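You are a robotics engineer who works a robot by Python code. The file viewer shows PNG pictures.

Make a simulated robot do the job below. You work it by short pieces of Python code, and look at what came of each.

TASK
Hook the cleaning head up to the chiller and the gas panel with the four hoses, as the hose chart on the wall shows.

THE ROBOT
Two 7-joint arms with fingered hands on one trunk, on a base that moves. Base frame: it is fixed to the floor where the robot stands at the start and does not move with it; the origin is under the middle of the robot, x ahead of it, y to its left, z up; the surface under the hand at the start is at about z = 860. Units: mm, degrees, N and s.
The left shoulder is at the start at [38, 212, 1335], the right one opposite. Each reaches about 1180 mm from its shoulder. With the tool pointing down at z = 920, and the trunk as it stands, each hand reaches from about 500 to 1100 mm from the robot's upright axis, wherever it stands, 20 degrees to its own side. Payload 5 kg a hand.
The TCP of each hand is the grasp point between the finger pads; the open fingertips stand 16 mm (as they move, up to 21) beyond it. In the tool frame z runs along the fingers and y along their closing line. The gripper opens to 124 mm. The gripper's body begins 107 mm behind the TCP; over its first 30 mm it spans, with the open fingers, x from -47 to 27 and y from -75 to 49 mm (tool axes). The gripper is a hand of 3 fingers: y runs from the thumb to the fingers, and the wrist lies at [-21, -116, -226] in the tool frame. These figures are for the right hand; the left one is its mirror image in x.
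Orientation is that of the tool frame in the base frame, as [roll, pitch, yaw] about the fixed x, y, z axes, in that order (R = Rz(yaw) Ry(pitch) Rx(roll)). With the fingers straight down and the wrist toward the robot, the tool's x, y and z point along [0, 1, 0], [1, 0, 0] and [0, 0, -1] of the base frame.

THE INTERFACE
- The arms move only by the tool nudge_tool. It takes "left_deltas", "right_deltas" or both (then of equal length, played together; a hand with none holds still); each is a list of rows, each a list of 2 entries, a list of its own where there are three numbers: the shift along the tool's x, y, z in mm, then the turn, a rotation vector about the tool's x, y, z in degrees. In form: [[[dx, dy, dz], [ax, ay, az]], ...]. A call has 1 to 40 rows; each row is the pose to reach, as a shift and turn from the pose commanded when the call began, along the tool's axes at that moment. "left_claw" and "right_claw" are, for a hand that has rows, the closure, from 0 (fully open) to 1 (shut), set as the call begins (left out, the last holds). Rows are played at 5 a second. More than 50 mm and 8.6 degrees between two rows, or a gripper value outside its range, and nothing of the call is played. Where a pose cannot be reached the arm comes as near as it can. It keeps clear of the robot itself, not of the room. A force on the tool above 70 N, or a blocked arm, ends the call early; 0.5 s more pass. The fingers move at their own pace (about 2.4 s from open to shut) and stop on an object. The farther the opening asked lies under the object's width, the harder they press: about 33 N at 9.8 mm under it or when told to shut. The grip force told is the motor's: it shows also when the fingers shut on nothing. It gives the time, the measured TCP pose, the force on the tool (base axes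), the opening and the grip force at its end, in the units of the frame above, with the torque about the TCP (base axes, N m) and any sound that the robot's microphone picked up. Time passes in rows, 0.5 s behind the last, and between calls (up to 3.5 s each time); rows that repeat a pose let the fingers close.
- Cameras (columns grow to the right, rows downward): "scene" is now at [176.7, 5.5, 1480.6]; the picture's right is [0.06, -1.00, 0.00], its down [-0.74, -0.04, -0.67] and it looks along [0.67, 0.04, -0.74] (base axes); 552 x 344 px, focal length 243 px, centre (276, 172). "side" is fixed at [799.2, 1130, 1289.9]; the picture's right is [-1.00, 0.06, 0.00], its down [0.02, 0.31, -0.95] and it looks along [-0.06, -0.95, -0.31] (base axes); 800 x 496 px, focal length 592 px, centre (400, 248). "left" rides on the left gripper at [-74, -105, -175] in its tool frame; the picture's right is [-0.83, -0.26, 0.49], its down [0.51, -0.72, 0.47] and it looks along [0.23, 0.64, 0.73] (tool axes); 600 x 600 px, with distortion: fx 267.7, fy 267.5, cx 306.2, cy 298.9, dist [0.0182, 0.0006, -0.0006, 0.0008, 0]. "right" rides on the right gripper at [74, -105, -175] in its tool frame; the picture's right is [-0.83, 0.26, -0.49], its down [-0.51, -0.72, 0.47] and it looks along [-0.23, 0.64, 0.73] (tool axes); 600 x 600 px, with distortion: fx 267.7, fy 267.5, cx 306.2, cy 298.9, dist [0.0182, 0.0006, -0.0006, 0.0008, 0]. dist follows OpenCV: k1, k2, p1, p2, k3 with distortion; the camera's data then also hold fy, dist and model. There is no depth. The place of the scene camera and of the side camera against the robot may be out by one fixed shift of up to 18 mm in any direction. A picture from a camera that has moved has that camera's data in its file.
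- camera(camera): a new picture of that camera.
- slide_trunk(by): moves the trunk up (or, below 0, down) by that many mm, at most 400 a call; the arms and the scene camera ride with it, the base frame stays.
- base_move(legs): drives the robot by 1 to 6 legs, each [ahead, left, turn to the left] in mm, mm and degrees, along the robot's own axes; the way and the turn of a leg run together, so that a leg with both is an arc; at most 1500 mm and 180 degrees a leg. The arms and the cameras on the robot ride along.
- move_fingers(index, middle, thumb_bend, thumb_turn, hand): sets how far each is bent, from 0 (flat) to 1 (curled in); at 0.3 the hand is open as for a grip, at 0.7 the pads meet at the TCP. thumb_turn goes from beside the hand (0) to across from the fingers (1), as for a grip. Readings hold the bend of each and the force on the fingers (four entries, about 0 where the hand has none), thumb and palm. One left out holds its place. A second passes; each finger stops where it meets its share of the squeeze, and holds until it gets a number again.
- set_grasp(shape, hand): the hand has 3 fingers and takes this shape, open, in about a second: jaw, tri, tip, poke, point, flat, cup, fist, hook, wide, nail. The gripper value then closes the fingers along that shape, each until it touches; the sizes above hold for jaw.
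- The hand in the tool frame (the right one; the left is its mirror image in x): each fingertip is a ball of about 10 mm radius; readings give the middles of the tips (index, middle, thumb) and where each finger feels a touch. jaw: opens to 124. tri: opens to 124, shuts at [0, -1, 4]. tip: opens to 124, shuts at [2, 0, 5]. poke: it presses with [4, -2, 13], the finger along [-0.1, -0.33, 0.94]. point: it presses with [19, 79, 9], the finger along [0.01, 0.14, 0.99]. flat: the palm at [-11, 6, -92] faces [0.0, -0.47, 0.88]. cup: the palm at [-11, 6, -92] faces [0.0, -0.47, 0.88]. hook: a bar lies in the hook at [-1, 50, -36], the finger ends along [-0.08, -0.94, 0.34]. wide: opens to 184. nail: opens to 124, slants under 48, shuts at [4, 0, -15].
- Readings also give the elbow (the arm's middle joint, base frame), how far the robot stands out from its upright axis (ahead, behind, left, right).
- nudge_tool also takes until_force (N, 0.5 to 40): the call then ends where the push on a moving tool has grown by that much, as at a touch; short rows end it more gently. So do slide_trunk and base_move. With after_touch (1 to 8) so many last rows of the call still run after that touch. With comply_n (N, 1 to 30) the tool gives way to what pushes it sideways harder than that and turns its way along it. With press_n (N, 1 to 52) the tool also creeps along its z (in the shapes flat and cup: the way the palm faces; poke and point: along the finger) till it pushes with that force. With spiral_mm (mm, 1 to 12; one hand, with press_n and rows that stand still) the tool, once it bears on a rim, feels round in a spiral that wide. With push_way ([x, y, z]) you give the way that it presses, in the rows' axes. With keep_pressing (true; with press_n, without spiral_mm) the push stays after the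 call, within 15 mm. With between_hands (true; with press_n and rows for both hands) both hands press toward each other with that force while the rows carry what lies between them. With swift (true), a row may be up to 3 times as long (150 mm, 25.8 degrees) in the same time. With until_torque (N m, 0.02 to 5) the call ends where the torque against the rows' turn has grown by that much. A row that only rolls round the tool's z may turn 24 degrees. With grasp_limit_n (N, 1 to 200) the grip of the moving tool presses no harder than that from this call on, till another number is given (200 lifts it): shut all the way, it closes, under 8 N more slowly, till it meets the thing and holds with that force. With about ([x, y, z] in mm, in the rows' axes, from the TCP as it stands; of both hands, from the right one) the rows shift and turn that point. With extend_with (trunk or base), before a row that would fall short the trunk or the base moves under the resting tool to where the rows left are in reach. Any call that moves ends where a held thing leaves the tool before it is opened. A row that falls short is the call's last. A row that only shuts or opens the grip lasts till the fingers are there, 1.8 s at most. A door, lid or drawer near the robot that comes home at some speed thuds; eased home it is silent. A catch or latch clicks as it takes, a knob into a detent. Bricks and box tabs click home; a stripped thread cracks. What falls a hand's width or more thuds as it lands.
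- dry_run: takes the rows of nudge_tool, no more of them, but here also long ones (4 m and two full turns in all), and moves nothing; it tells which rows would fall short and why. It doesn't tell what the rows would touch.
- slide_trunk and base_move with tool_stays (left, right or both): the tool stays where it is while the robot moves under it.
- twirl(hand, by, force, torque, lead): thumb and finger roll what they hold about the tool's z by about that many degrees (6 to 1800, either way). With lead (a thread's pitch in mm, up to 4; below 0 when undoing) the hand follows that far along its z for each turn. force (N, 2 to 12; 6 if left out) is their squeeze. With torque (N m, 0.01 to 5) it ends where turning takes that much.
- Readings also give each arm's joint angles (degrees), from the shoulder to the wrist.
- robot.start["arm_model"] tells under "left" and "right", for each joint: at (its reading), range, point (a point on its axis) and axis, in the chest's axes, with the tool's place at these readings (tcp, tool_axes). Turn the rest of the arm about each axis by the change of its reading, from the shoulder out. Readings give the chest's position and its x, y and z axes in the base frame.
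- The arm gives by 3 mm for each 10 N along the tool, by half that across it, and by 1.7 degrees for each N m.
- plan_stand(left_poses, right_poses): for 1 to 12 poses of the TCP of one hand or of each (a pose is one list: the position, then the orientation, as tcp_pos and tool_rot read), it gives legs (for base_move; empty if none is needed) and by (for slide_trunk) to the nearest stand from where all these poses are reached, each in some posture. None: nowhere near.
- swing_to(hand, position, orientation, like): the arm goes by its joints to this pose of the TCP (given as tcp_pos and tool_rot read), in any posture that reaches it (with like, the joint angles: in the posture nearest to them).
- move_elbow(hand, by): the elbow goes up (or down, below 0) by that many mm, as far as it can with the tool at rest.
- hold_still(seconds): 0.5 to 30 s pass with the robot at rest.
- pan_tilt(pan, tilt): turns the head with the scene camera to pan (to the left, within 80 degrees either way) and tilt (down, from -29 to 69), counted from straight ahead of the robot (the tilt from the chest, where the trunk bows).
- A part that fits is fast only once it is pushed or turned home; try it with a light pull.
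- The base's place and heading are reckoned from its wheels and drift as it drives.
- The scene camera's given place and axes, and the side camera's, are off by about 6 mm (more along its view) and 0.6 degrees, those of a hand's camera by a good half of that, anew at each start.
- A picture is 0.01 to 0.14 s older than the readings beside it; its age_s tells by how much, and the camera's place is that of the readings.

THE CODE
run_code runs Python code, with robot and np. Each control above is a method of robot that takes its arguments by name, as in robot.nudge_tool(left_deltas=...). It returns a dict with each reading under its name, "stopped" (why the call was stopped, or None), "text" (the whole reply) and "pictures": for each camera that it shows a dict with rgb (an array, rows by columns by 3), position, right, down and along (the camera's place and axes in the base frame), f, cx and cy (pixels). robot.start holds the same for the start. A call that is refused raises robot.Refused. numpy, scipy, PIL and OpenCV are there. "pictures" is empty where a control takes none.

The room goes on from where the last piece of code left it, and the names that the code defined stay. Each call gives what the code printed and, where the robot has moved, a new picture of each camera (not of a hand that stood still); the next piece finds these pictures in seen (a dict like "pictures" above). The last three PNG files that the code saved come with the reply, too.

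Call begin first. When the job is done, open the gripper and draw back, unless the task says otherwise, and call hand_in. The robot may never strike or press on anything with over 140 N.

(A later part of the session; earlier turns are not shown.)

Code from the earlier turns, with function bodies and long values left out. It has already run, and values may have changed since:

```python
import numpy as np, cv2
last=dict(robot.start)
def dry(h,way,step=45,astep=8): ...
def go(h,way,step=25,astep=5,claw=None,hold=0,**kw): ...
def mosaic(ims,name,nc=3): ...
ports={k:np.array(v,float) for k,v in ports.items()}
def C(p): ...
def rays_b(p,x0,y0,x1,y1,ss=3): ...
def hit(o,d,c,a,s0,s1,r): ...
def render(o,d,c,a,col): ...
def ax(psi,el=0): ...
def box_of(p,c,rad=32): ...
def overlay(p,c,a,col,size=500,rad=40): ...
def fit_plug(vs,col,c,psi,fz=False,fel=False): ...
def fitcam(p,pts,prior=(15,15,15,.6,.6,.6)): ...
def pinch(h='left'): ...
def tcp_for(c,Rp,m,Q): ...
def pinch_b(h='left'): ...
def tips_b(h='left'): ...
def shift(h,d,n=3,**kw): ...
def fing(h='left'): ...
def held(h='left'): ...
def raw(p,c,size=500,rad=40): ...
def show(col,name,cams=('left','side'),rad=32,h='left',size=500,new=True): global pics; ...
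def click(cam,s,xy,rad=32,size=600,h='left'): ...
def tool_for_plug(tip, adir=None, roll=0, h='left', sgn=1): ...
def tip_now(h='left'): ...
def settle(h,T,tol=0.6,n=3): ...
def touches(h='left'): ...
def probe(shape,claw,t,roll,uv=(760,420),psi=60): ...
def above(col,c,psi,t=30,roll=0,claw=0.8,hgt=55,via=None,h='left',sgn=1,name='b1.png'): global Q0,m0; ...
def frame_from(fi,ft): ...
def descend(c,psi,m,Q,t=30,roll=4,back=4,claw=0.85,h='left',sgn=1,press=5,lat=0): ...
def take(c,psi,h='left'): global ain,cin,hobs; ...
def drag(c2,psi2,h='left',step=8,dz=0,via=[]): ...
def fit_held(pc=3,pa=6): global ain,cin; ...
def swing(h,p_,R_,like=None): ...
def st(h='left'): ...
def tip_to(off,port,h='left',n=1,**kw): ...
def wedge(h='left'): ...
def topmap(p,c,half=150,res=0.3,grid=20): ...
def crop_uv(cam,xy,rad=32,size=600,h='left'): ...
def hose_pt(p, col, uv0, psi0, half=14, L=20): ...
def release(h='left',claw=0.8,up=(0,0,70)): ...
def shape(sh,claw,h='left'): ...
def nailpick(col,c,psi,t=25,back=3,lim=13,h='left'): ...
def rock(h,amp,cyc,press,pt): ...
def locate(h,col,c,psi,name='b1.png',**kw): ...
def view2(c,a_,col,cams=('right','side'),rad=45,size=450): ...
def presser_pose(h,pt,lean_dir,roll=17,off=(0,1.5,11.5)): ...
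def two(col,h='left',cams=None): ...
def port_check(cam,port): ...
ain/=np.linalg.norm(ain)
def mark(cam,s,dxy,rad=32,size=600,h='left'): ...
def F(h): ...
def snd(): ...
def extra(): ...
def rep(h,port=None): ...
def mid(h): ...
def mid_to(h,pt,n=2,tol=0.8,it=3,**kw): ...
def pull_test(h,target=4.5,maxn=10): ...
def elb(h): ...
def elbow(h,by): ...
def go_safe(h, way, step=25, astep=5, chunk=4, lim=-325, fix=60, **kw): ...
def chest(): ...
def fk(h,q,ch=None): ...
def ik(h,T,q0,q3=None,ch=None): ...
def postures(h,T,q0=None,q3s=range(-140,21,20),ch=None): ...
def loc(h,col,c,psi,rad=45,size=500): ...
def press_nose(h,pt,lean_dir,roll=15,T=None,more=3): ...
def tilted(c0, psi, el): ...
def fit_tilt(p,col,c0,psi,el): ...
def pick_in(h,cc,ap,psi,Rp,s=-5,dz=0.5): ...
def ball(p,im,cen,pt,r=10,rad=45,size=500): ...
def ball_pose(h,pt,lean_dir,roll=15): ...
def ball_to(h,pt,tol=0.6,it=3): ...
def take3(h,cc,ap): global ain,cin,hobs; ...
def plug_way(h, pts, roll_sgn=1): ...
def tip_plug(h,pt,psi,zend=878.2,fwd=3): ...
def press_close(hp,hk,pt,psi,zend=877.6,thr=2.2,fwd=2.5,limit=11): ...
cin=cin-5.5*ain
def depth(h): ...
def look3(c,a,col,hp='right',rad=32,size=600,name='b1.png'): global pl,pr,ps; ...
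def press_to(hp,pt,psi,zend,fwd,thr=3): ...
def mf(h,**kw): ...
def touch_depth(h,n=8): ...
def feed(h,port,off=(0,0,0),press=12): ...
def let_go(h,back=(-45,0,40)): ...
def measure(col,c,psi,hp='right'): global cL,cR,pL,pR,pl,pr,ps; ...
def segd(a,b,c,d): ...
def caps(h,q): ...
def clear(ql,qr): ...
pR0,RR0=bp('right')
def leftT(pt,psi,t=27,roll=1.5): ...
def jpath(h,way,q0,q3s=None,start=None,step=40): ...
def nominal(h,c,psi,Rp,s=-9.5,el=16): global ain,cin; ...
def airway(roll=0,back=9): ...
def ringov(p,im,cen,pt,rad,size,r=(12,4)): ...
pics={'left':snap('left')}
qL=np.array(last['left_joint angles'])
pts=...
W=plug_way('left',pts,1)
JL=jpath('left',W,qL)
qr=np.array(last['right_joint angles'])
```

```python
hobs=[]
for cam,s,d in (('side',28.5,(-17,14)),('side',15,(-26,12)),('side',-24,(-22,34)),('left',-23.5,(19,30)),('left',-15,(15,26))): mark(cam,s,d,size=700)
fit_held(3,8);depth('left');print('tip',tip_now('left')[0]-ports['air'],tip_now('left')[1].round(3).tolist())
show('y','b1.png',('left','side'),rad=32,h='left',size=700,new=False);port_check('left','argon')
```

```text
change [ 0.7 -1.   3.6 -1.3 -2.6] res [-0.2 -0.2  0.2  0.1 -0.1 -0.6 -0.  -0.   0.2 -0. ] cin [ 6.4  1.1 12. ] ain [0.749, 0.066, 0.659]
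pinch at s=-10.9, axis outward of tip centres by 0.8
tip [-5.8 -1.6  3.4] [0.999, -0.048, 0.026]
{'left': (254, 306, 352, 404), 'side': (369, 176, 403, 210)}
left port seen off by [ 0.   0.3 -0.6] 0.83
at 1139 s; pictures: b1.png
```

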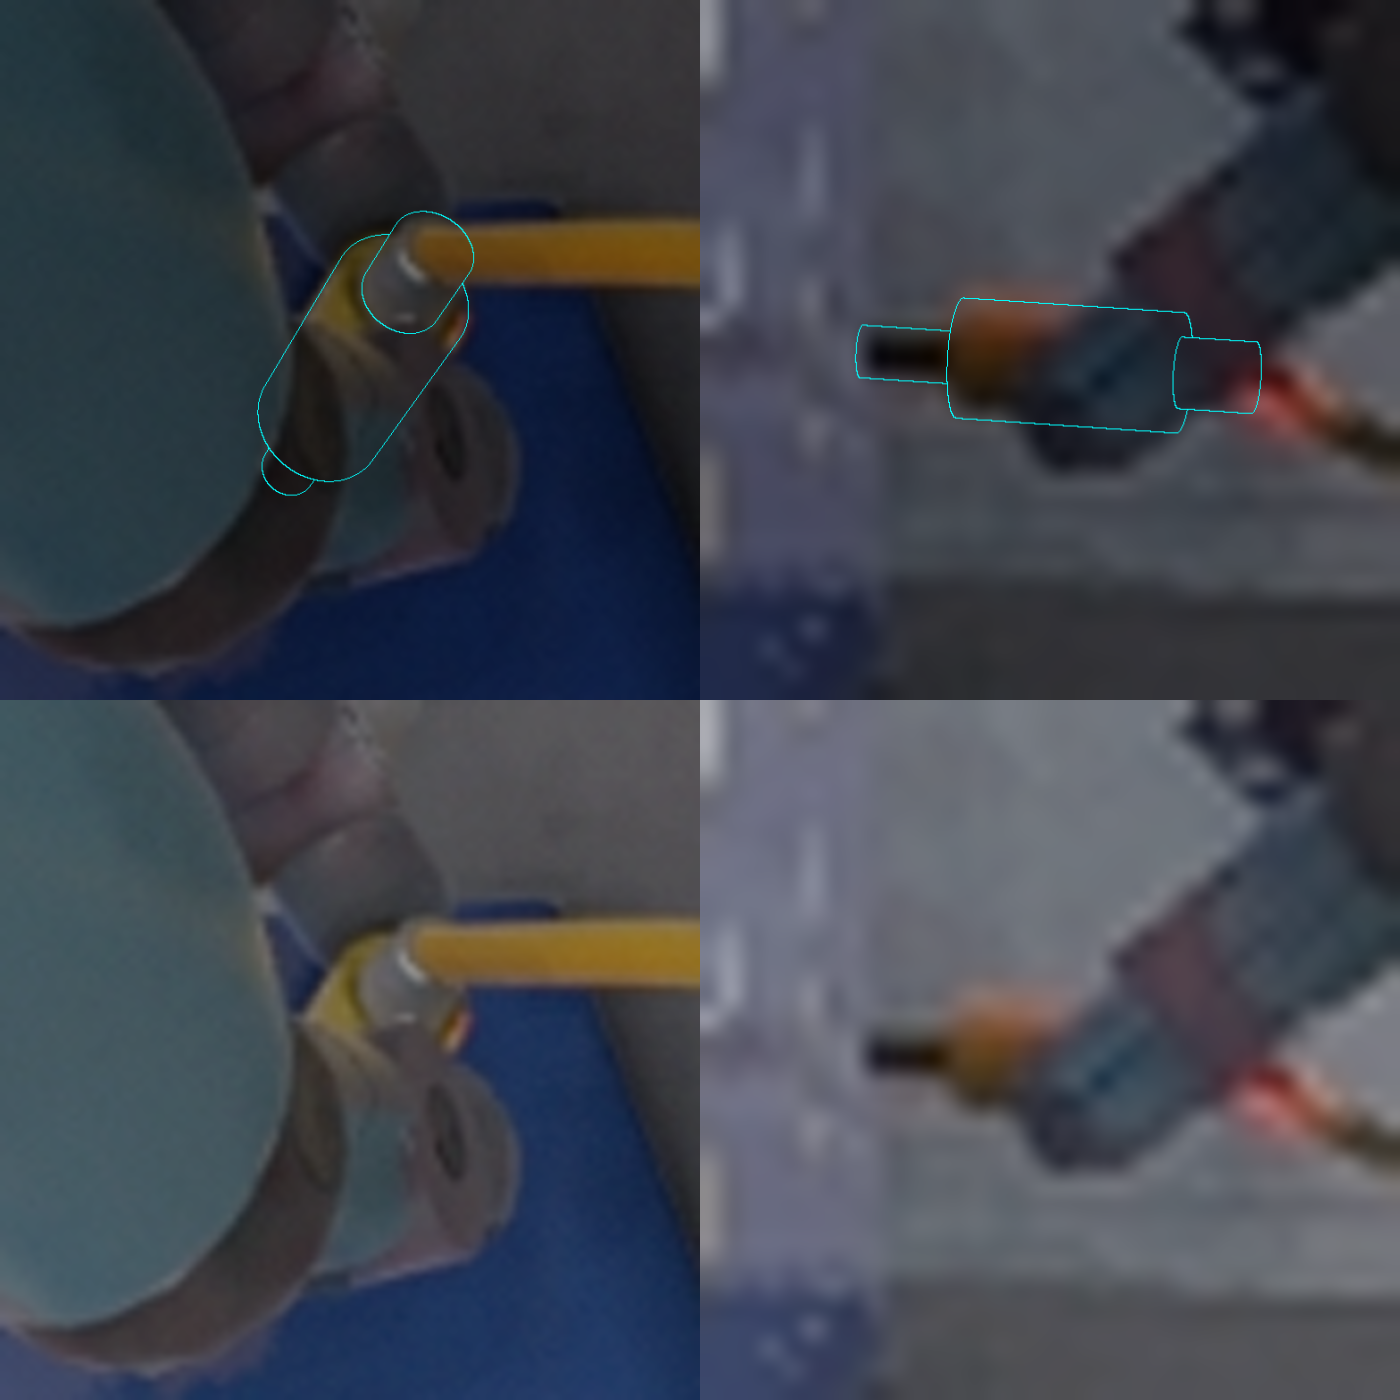

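```python
cc,aa=held('left');cen=ports['air']+[-15,0,0]
im=raw(pics['side'],cen,800,36);im0=im.copy()
im=ringov(pics['side'],im,cen,ports['air'],36,800);im=ball(pics['side'],im,cen,tip_now('left')[0],3.5,36,800)
mosaic([im,im0],'b1.png',2)
```

```text
at 1139 s; pictures: b1.png
```

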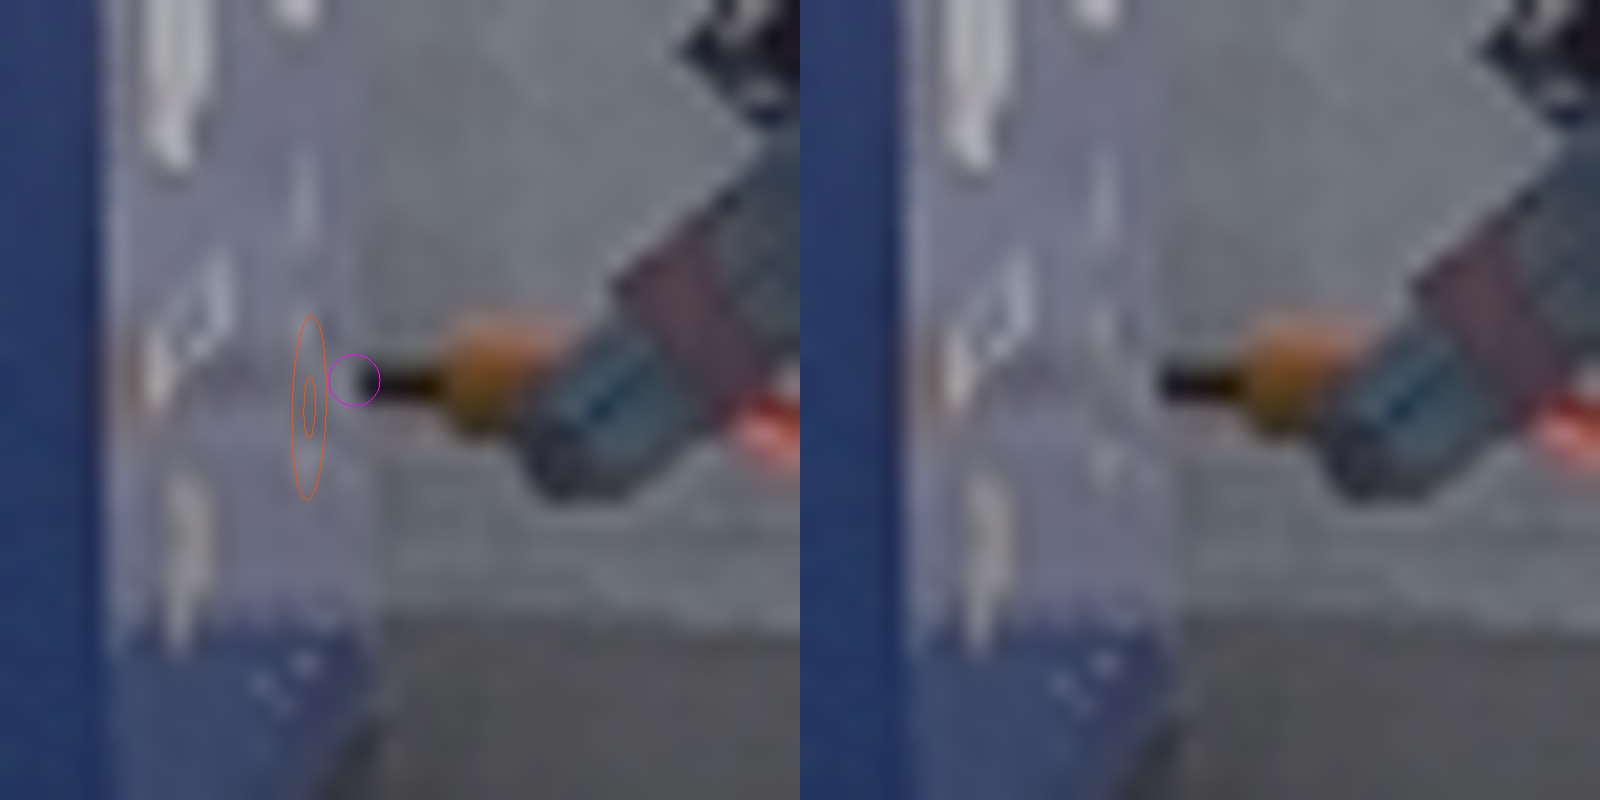

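```python
feed('left','air',off=(0,0,0.5),press=8)
show('y','b1.png',('left','side'),rad=32,h='left',size=700)
```

```text
tip [-2.4 -1.9 -2.3] F [-0.1  0.4 -0.2] 6.4 1139.7
tip [-2.6  1.9 -0.9] F [0.4 0.2 0.1] 6.5 1140.3
tip [1.5 0.5 0.3] F [-3.   0.6 -0.6] 7.6 1141.7
STOPPED stopped in row 6 (left hand): it sank and bears again, or is held from two sides; the commanded pose is now the measured one
spiral ['the left tool went since the first touch: [7.9, 2.4, -2.3]', 'stopped in row 6 (left hand): it sank and bears again, or is held from two sides; the commanded pose is now the measured one']
tcp [ 838.9 -287.3  914.6] tip [ 9.4  4.4 -3.8] F [-3.5 -0.2 -0.3] T [ 0.  0. -0.] ff [14.8, 0.0, 0.0, 0.0, 13.9, 0.0] w 10.8 t 1152.0 ['the left tool went since the first touch: [7.9, 2.4, -2.3]', 'stopped in row 6 (left hand): it sank and bears again, or is held from two sides; the commanded pose is now the measured one']
tips [[-3.3, 17.0, 5.1], [12.5, -1.7, -71.5], [1.7, -12.8, 3.8]] ff [14.8, 0.0, 0.0, 0.0, 13.9, 0.0] w 10.8 gf 14.2 ['left_touch: [[-1.2, 10.9, 4.3], -, [-1.0, -6.5, 4.0]]']
{'left': (257, 308, 355, 406), 'side': (363, 178, 397, 212)}
at 1152 s; pictures: scene, left, side, b1.png
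```

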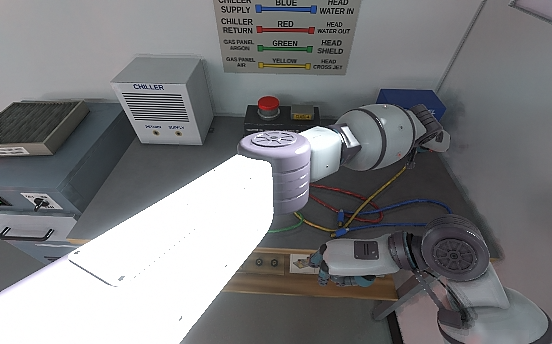

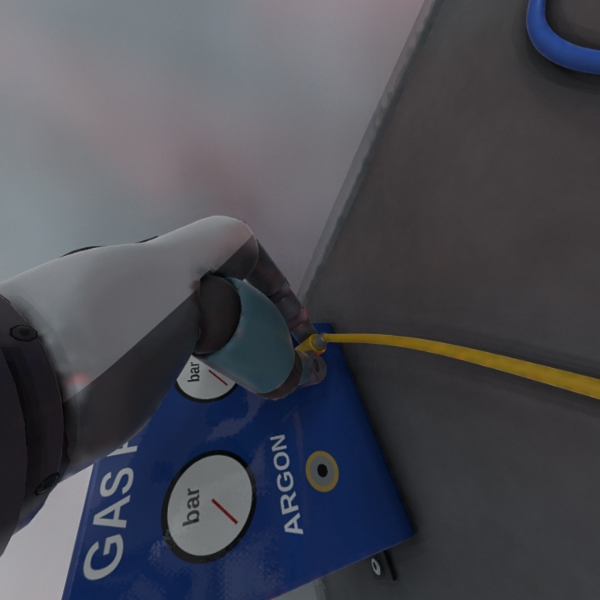

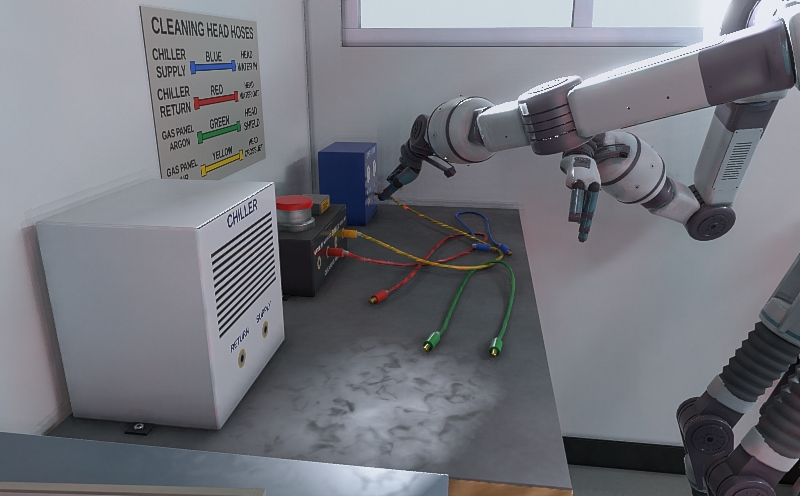

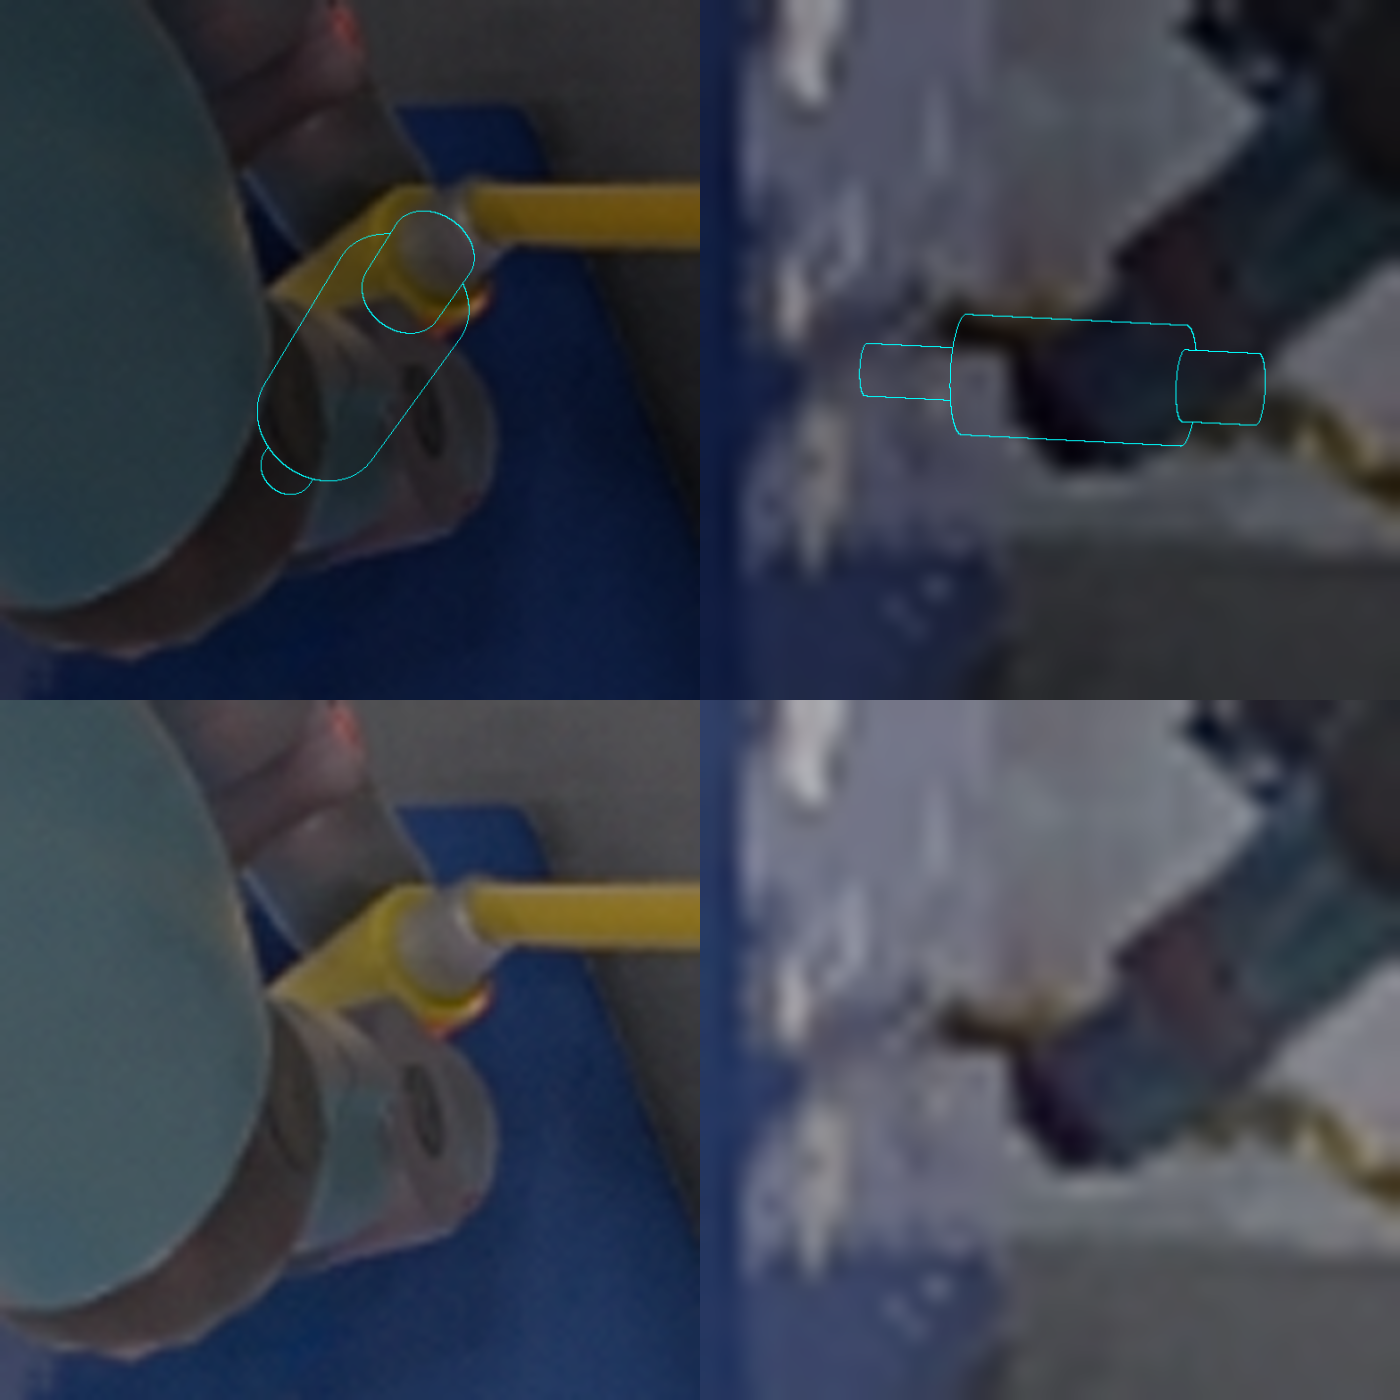

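```python
shift('left',[-8,0,0],n=2,step=3);fing('left')
cin=cin+ain*(-7)+np.array([0,1.0,0]);e=np.radians(13);ain=np.array([ain[0]*np.cos(e)+ain[2]*np.sin(e),ain[1],-ain[0]*np.sin(e)+ain[2]*np.cos(e)])
show('y','b1.png',('left','side'),rad=32,h='left',size=700);print(tip_now('left'));depth('left')
```

```text
tips [[-2.1, 18.7, 4.8], [12.5, -1.7, -71.5], [1.7, -12.8, 3.8]] ff [6.6, 0.0, 0.0, 0.0, 7.2, 0.0] w 10.2 gf 6.1 ['left_touch: [[-1.1, 11.4, 6.0], -, [-0.8, -4.8, 3.8]]']
{'left': (258, 301, 358, 401), 'side': (369, 178, 403, 212)}
(array([ 864.8, -292.2,  916.9]), array([ 1. , -0.1,  0.2]))
pinch at s=-2.6, axis outward of tip centres by 2.2
at 1157 s; pictures: scene, left, side, b1.png
```

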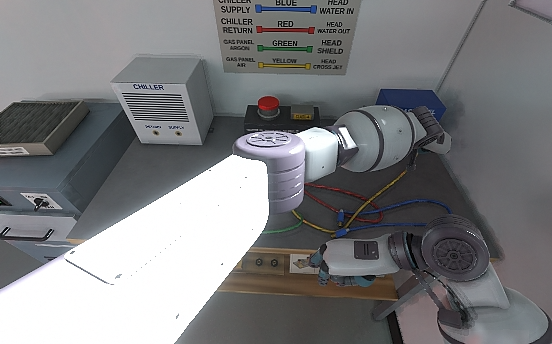

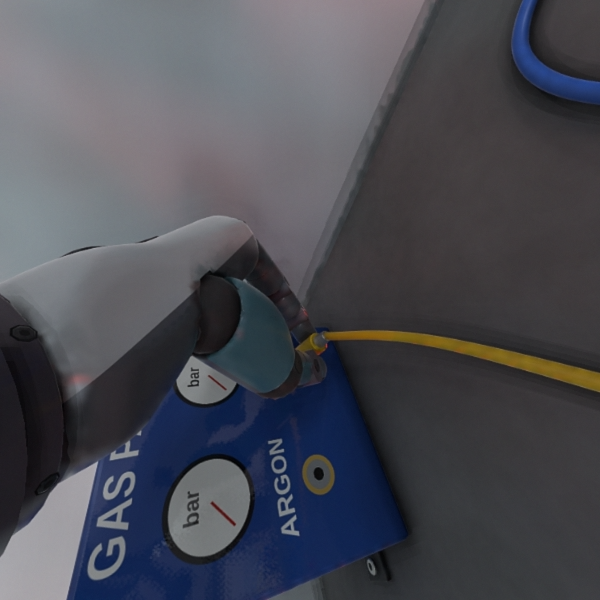

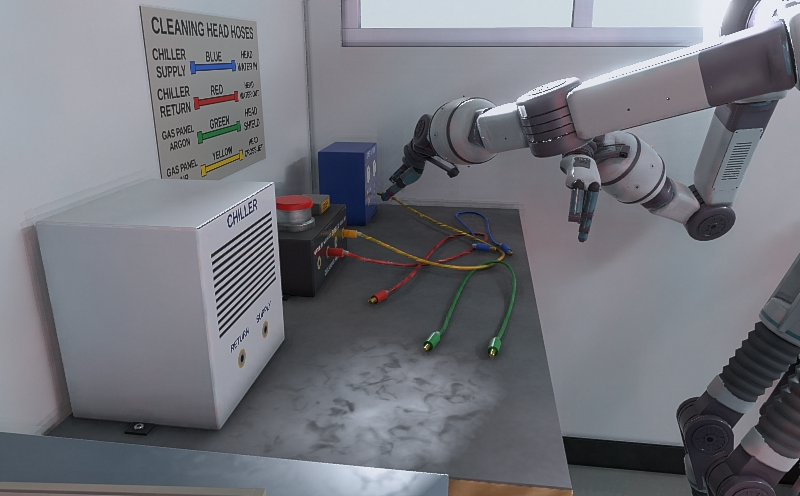

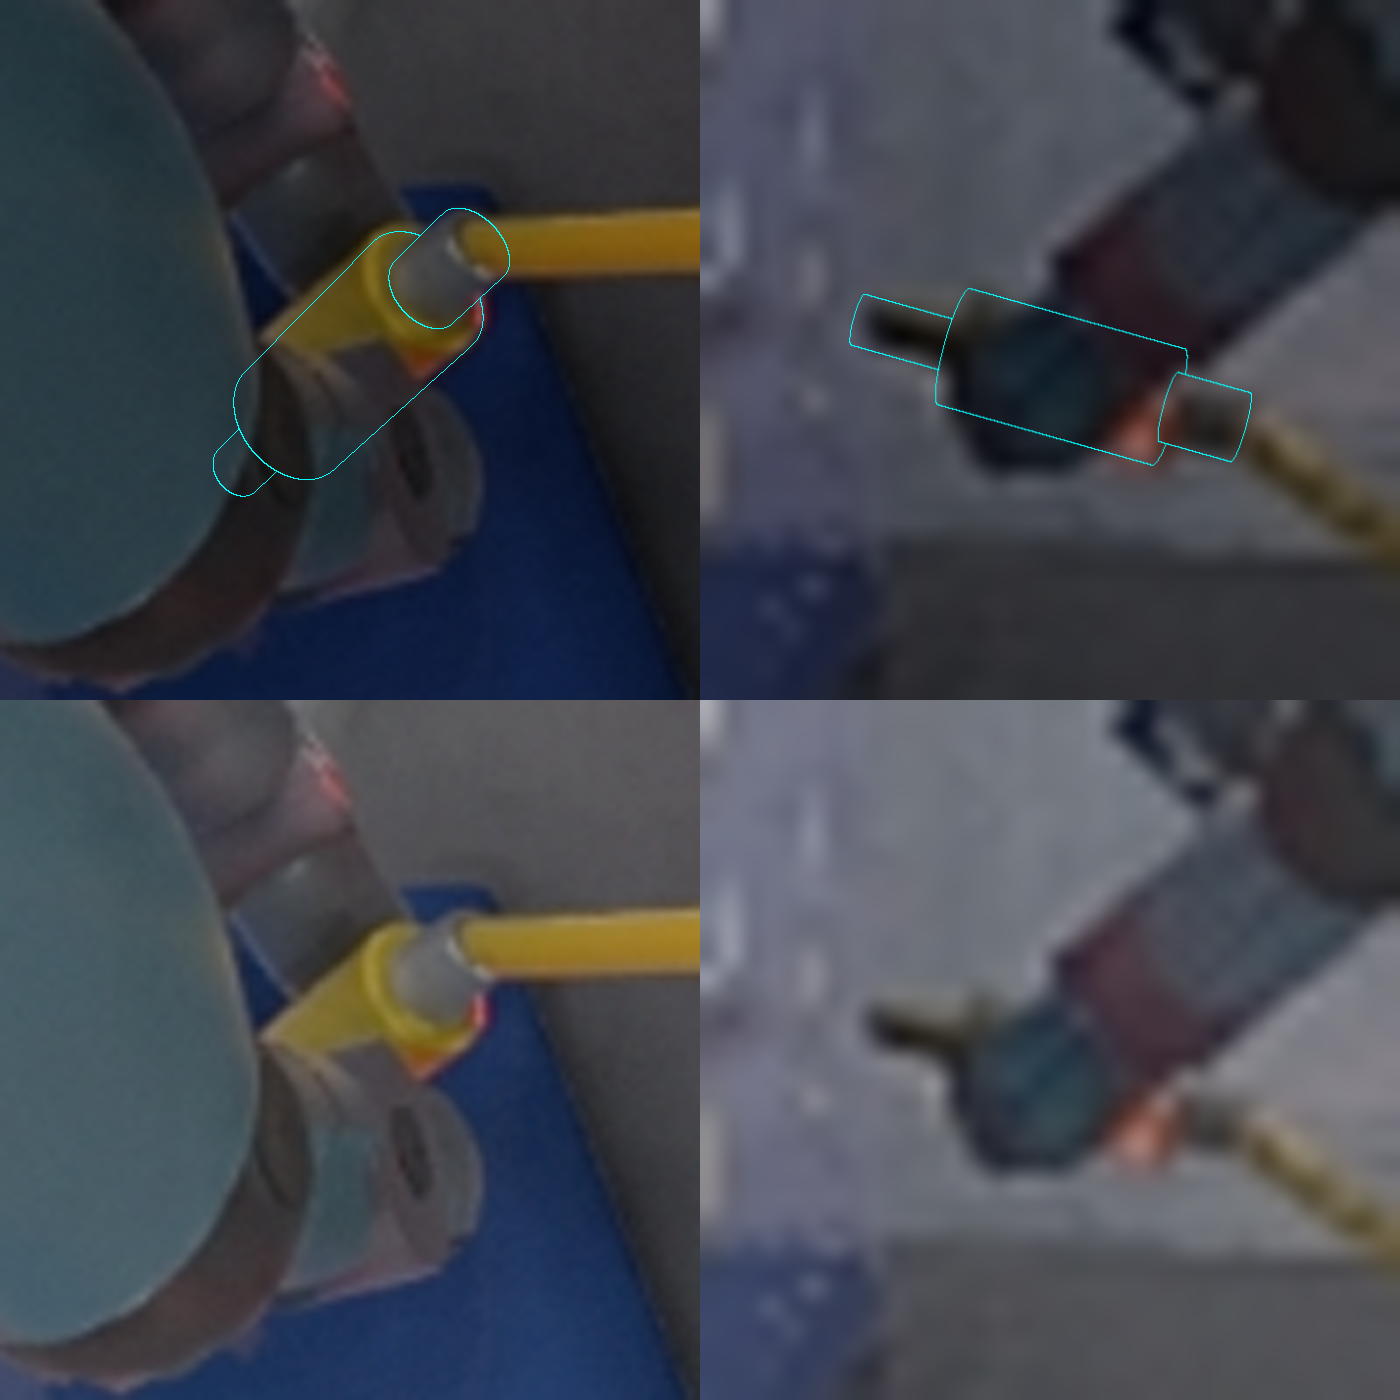

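```python
hobs=[]
for cam,s,d in (('side',28.5,(6,2)),('side',-24,(0,8)),('side',-15,(-4,10)),('left',-23.5,(3,-3)),('left',-15,(-2,-3)),('left',3,(-12,-12))): mark(cam,s,d,size=700)
fit_held(3,8);depth('left');print('tip',tip_now('left')[0]-ports['air'],tip_now('left')[1].round(3).tolist())
show('y','b1.png',('left','side'),rad=24,h='left',size=800,new=False);port_check('left','argon')
```

```text
change [ 0.5  1.8  0.2 -2.6 -2.4] res [-0.1 -0.8 -0.3 -0.2  0.  -0.4 -0.2  0.2  0.1 -0.3  0.6  0.1] cin [1.7 3.4 7.5] ain [0.895, 0.108, 0.432]
pinch at s=-3.1, axis outward of tip centres by 2.1
tip [-5.9 -0.9  4.4] [0.957, -0.097, 0.273]
{'left': (269, 312, 345, 388), 'side': (372, 182, 398, 208)}
left port seen off by [ 0.  -1.   0.3] 0.84
at 1157 s; pictures: b1.png
```

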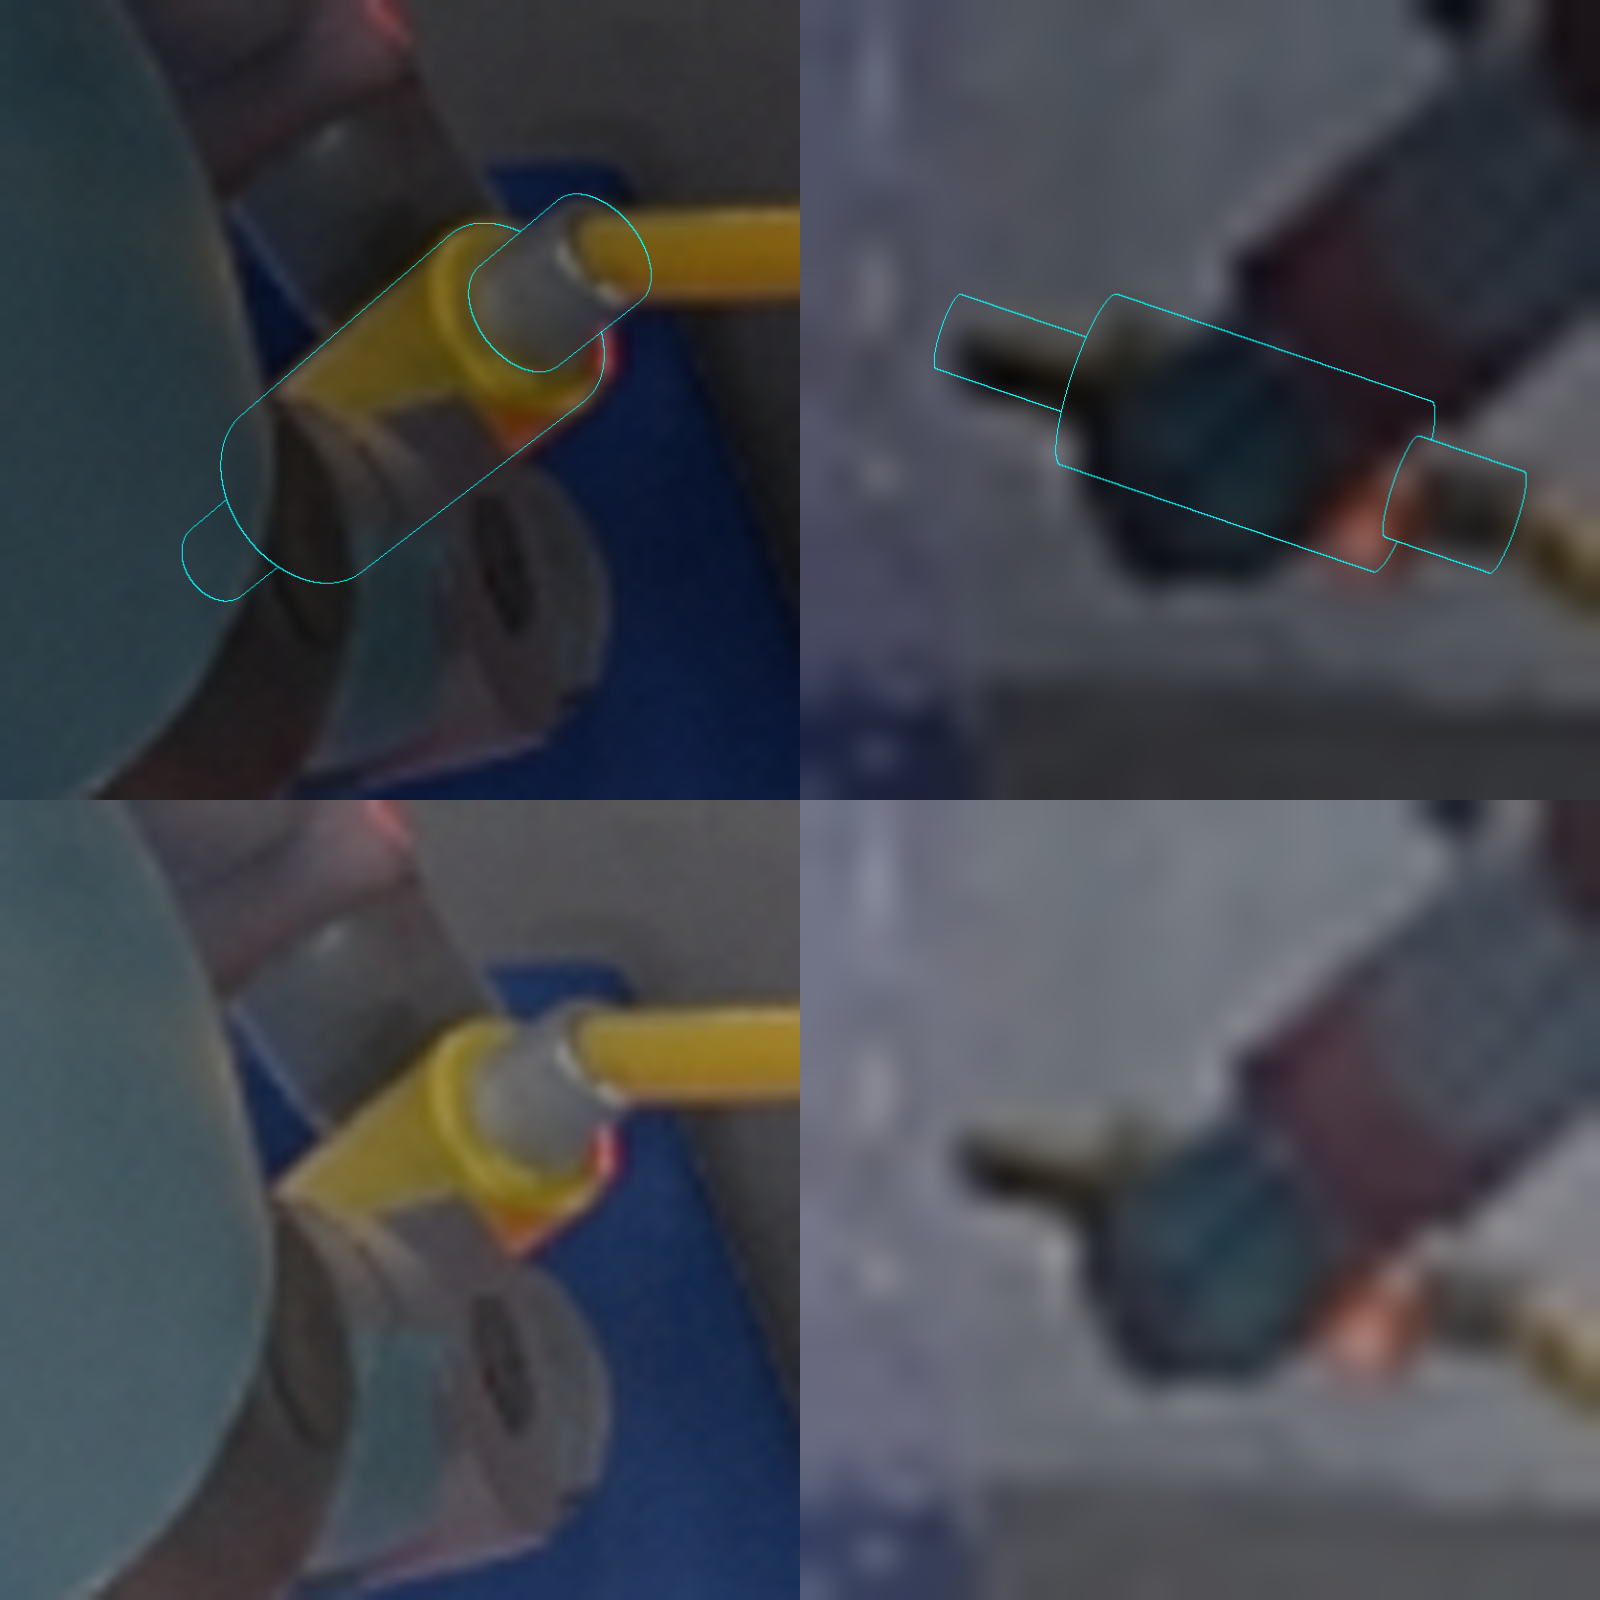

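```python
T=tool_for_plug(ports['air']+[-6,-0.5,0],ax(0,2),0,'left',1)
go('left',[T],step=6,astep=4,hold=1);st('left');fing('left')
def aim(h,port,off,tol=0.8,it=3):
    for i in range(it):
        e=ports[port]+off-tip_now(h)[0]
        if np.hypot(e[1],e[2])<tol and abs(e[0])<2: break
        shift(h,e*0.7,n=1,step=2)
    print('tip',tip_now(h)[0]-ports[port],tip_now(h)[1].round(3).tolist(),last['clock'])
aim('left','air',np.array([-6,-0.5,0]))
show('y','b1.png',('left','side'),rad=24,h='left',size=800);port_check('left','argon')
```

```text
left uvz [ 832.3 -291.3  919.3] F [-1.   0.7 -1.3] w 9.0 gf 6.4 elb [ 439.  136. 1211.] j [90, -23, -88, 28, 75, -35, -41] t 1161.9
tips [[-2.1, 18.7, 4.8], [12.5, -1.7, -71.5], [1.7, -12.6, 4.5]] ff [6.5, 0.0, 0.0, 0.1, 6.9, 0.1] w 9.0 gf 6.4 ['left_touch: [[-1.1, 10.3, 4.6], -, [-1.1, -4.7, 4.1]]']
tip [-5.8 -1.1 -0.5] [0.999, 0.001, 0.039] 1163.1
{'left': (267, 314, 343, 390), 'side': (373, 181, 399, 207)}
left port seen off by [ 0.  -2.7 -1.3] 0.83
at 1163 s; pictures: scene, left, side, b1.png
```

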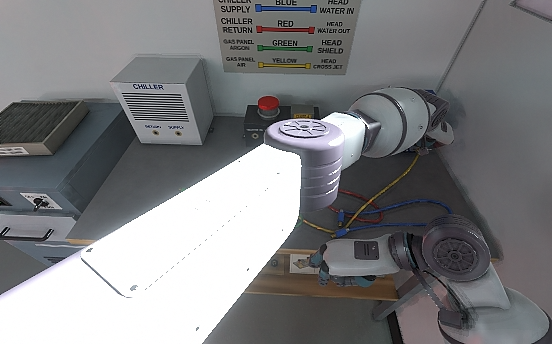

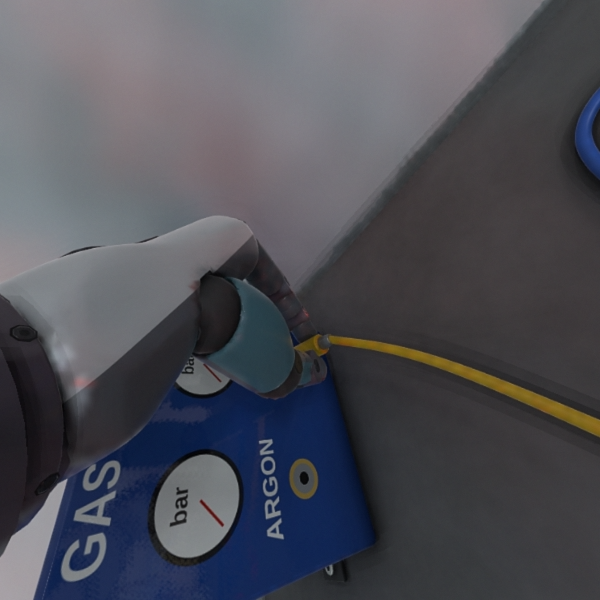

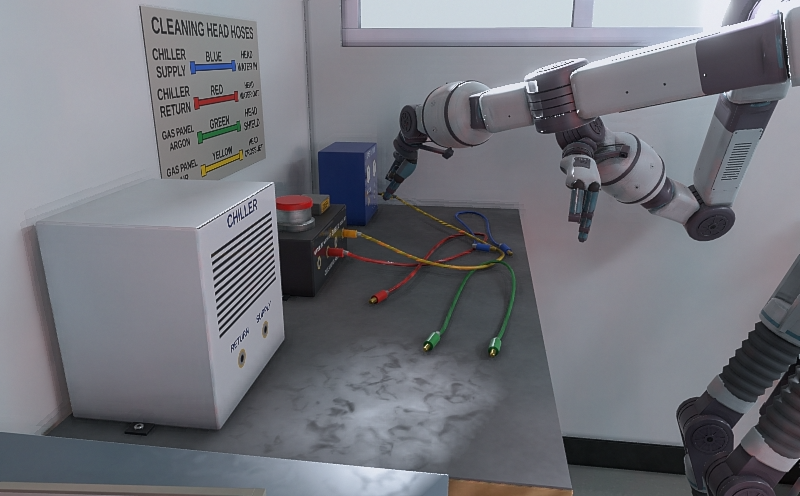

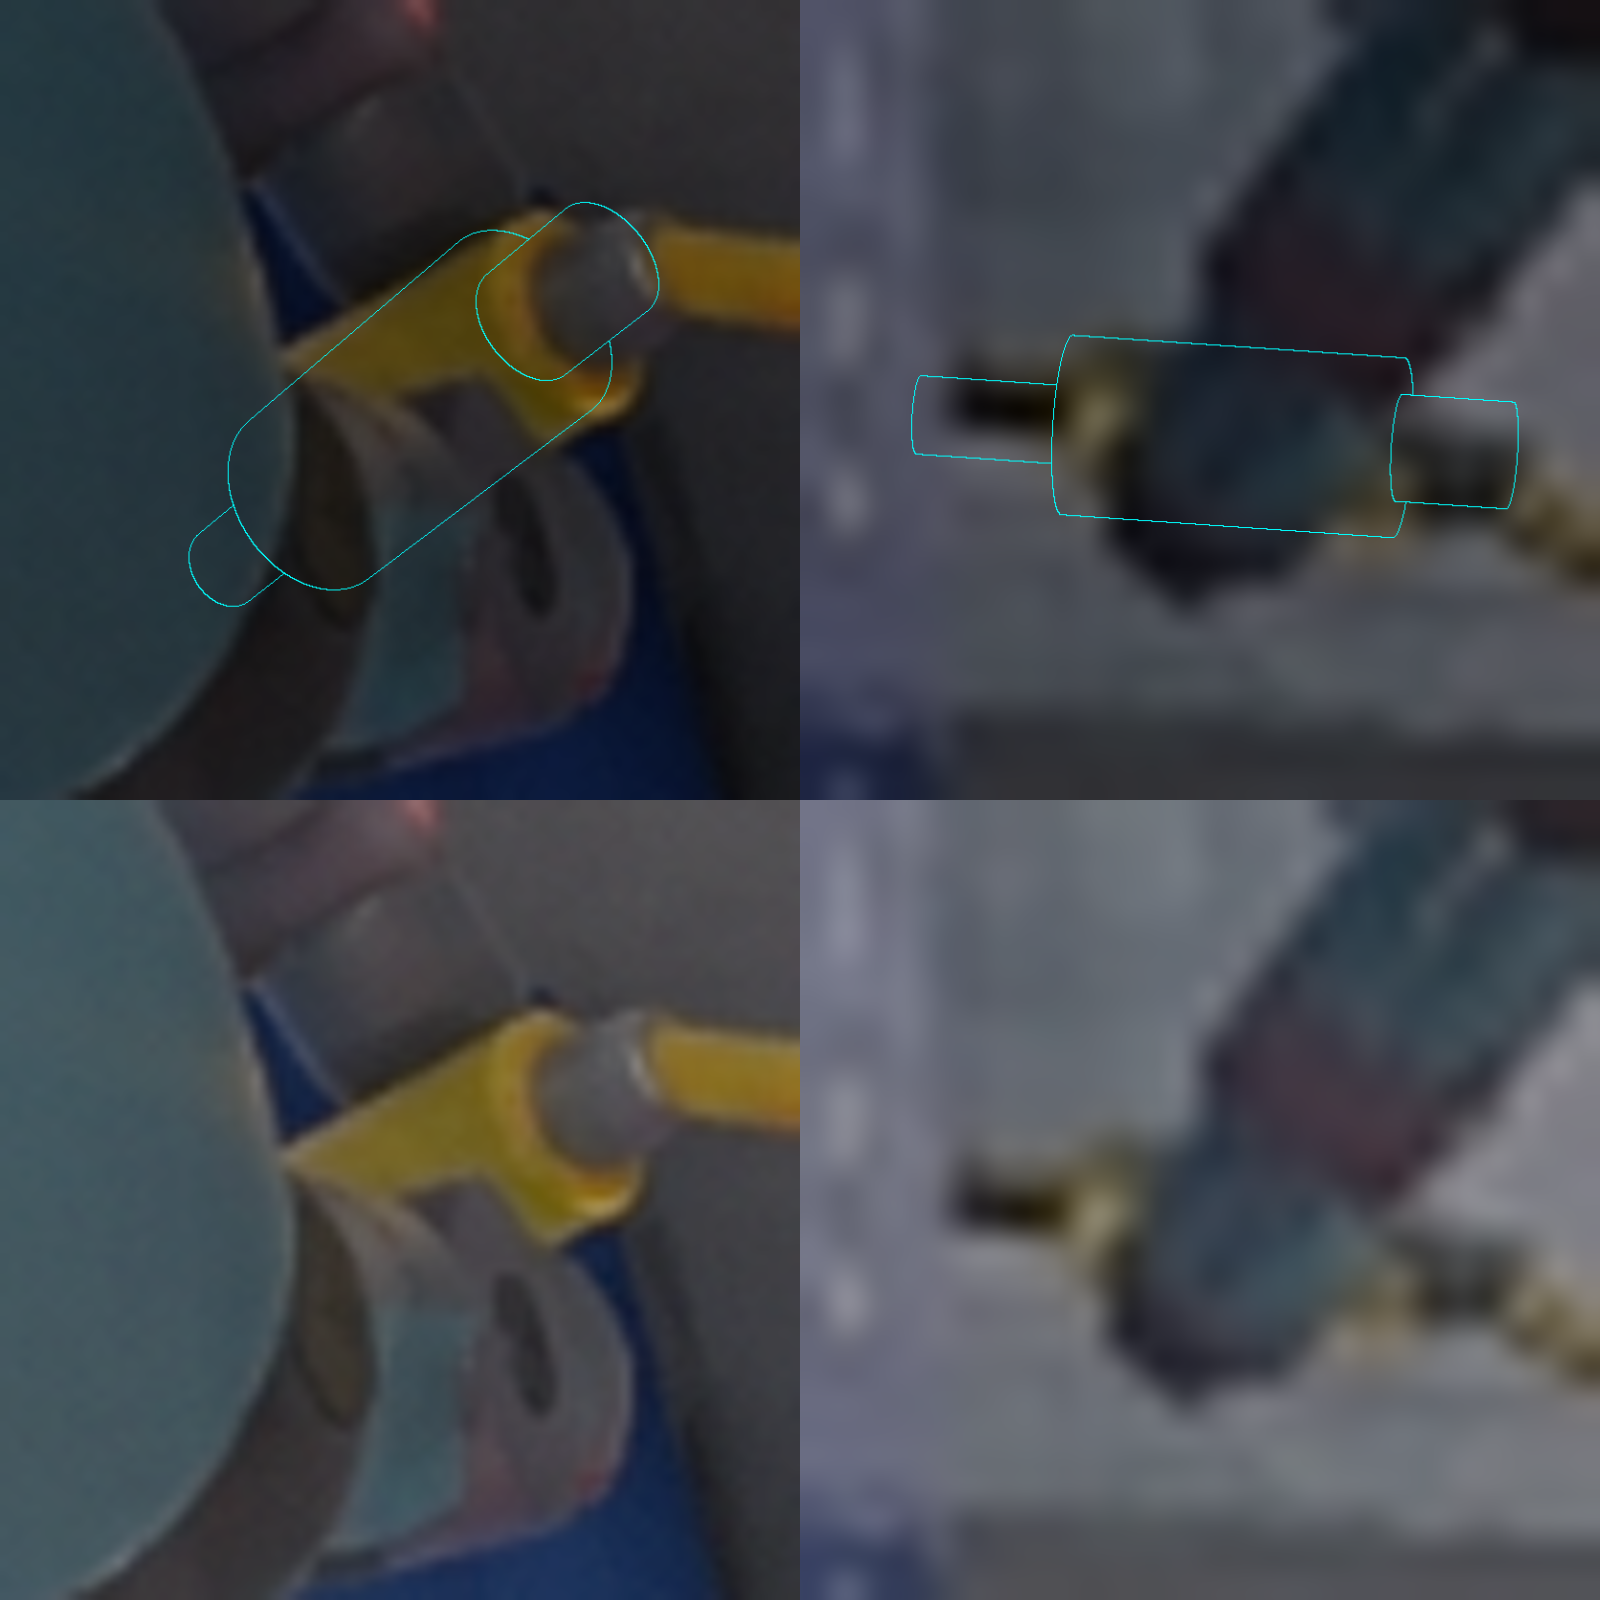

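```python
hobs=[]
for cam,s,d in (('side',28.5,(22,-18)),('side',-24,(8,22)),('side',-15,(5,20)),('left',-23.5,(54,12)),('left',-15,(38,0)),('left',3,(-4,-28))): mark(cam,s,d,rad=24,size=800)
fit_held(3,10);depth('left');print('tip',tip_now('left')[0]-ports['air'],tip_now('left')[1].round(3).tolist())
show('y','b1.png',('left','side'),rad=24,h='left',size=800,new=False)
```

```text
change [-1.5  1.2 -0.3 -7.9 -6. ] res [ 0.2 -1.  -0.   0.7  0.2  0.3 -0.5  0.1 -0.4 -0.1  0.9  0.1] cin [0.2 4.6 7.3] ain [0.931, 0.208, 0.298]
pinch at s=-2.4, axis outward of tip centres by 1.8
tip [-7.7 -5.4  2.9] [0.979, -0.102, 0.174]
{'left': (268, 312, 344, 388), 'side': (374, 181, 400, 207)}
at 1163 s; pictures: b1.png
```

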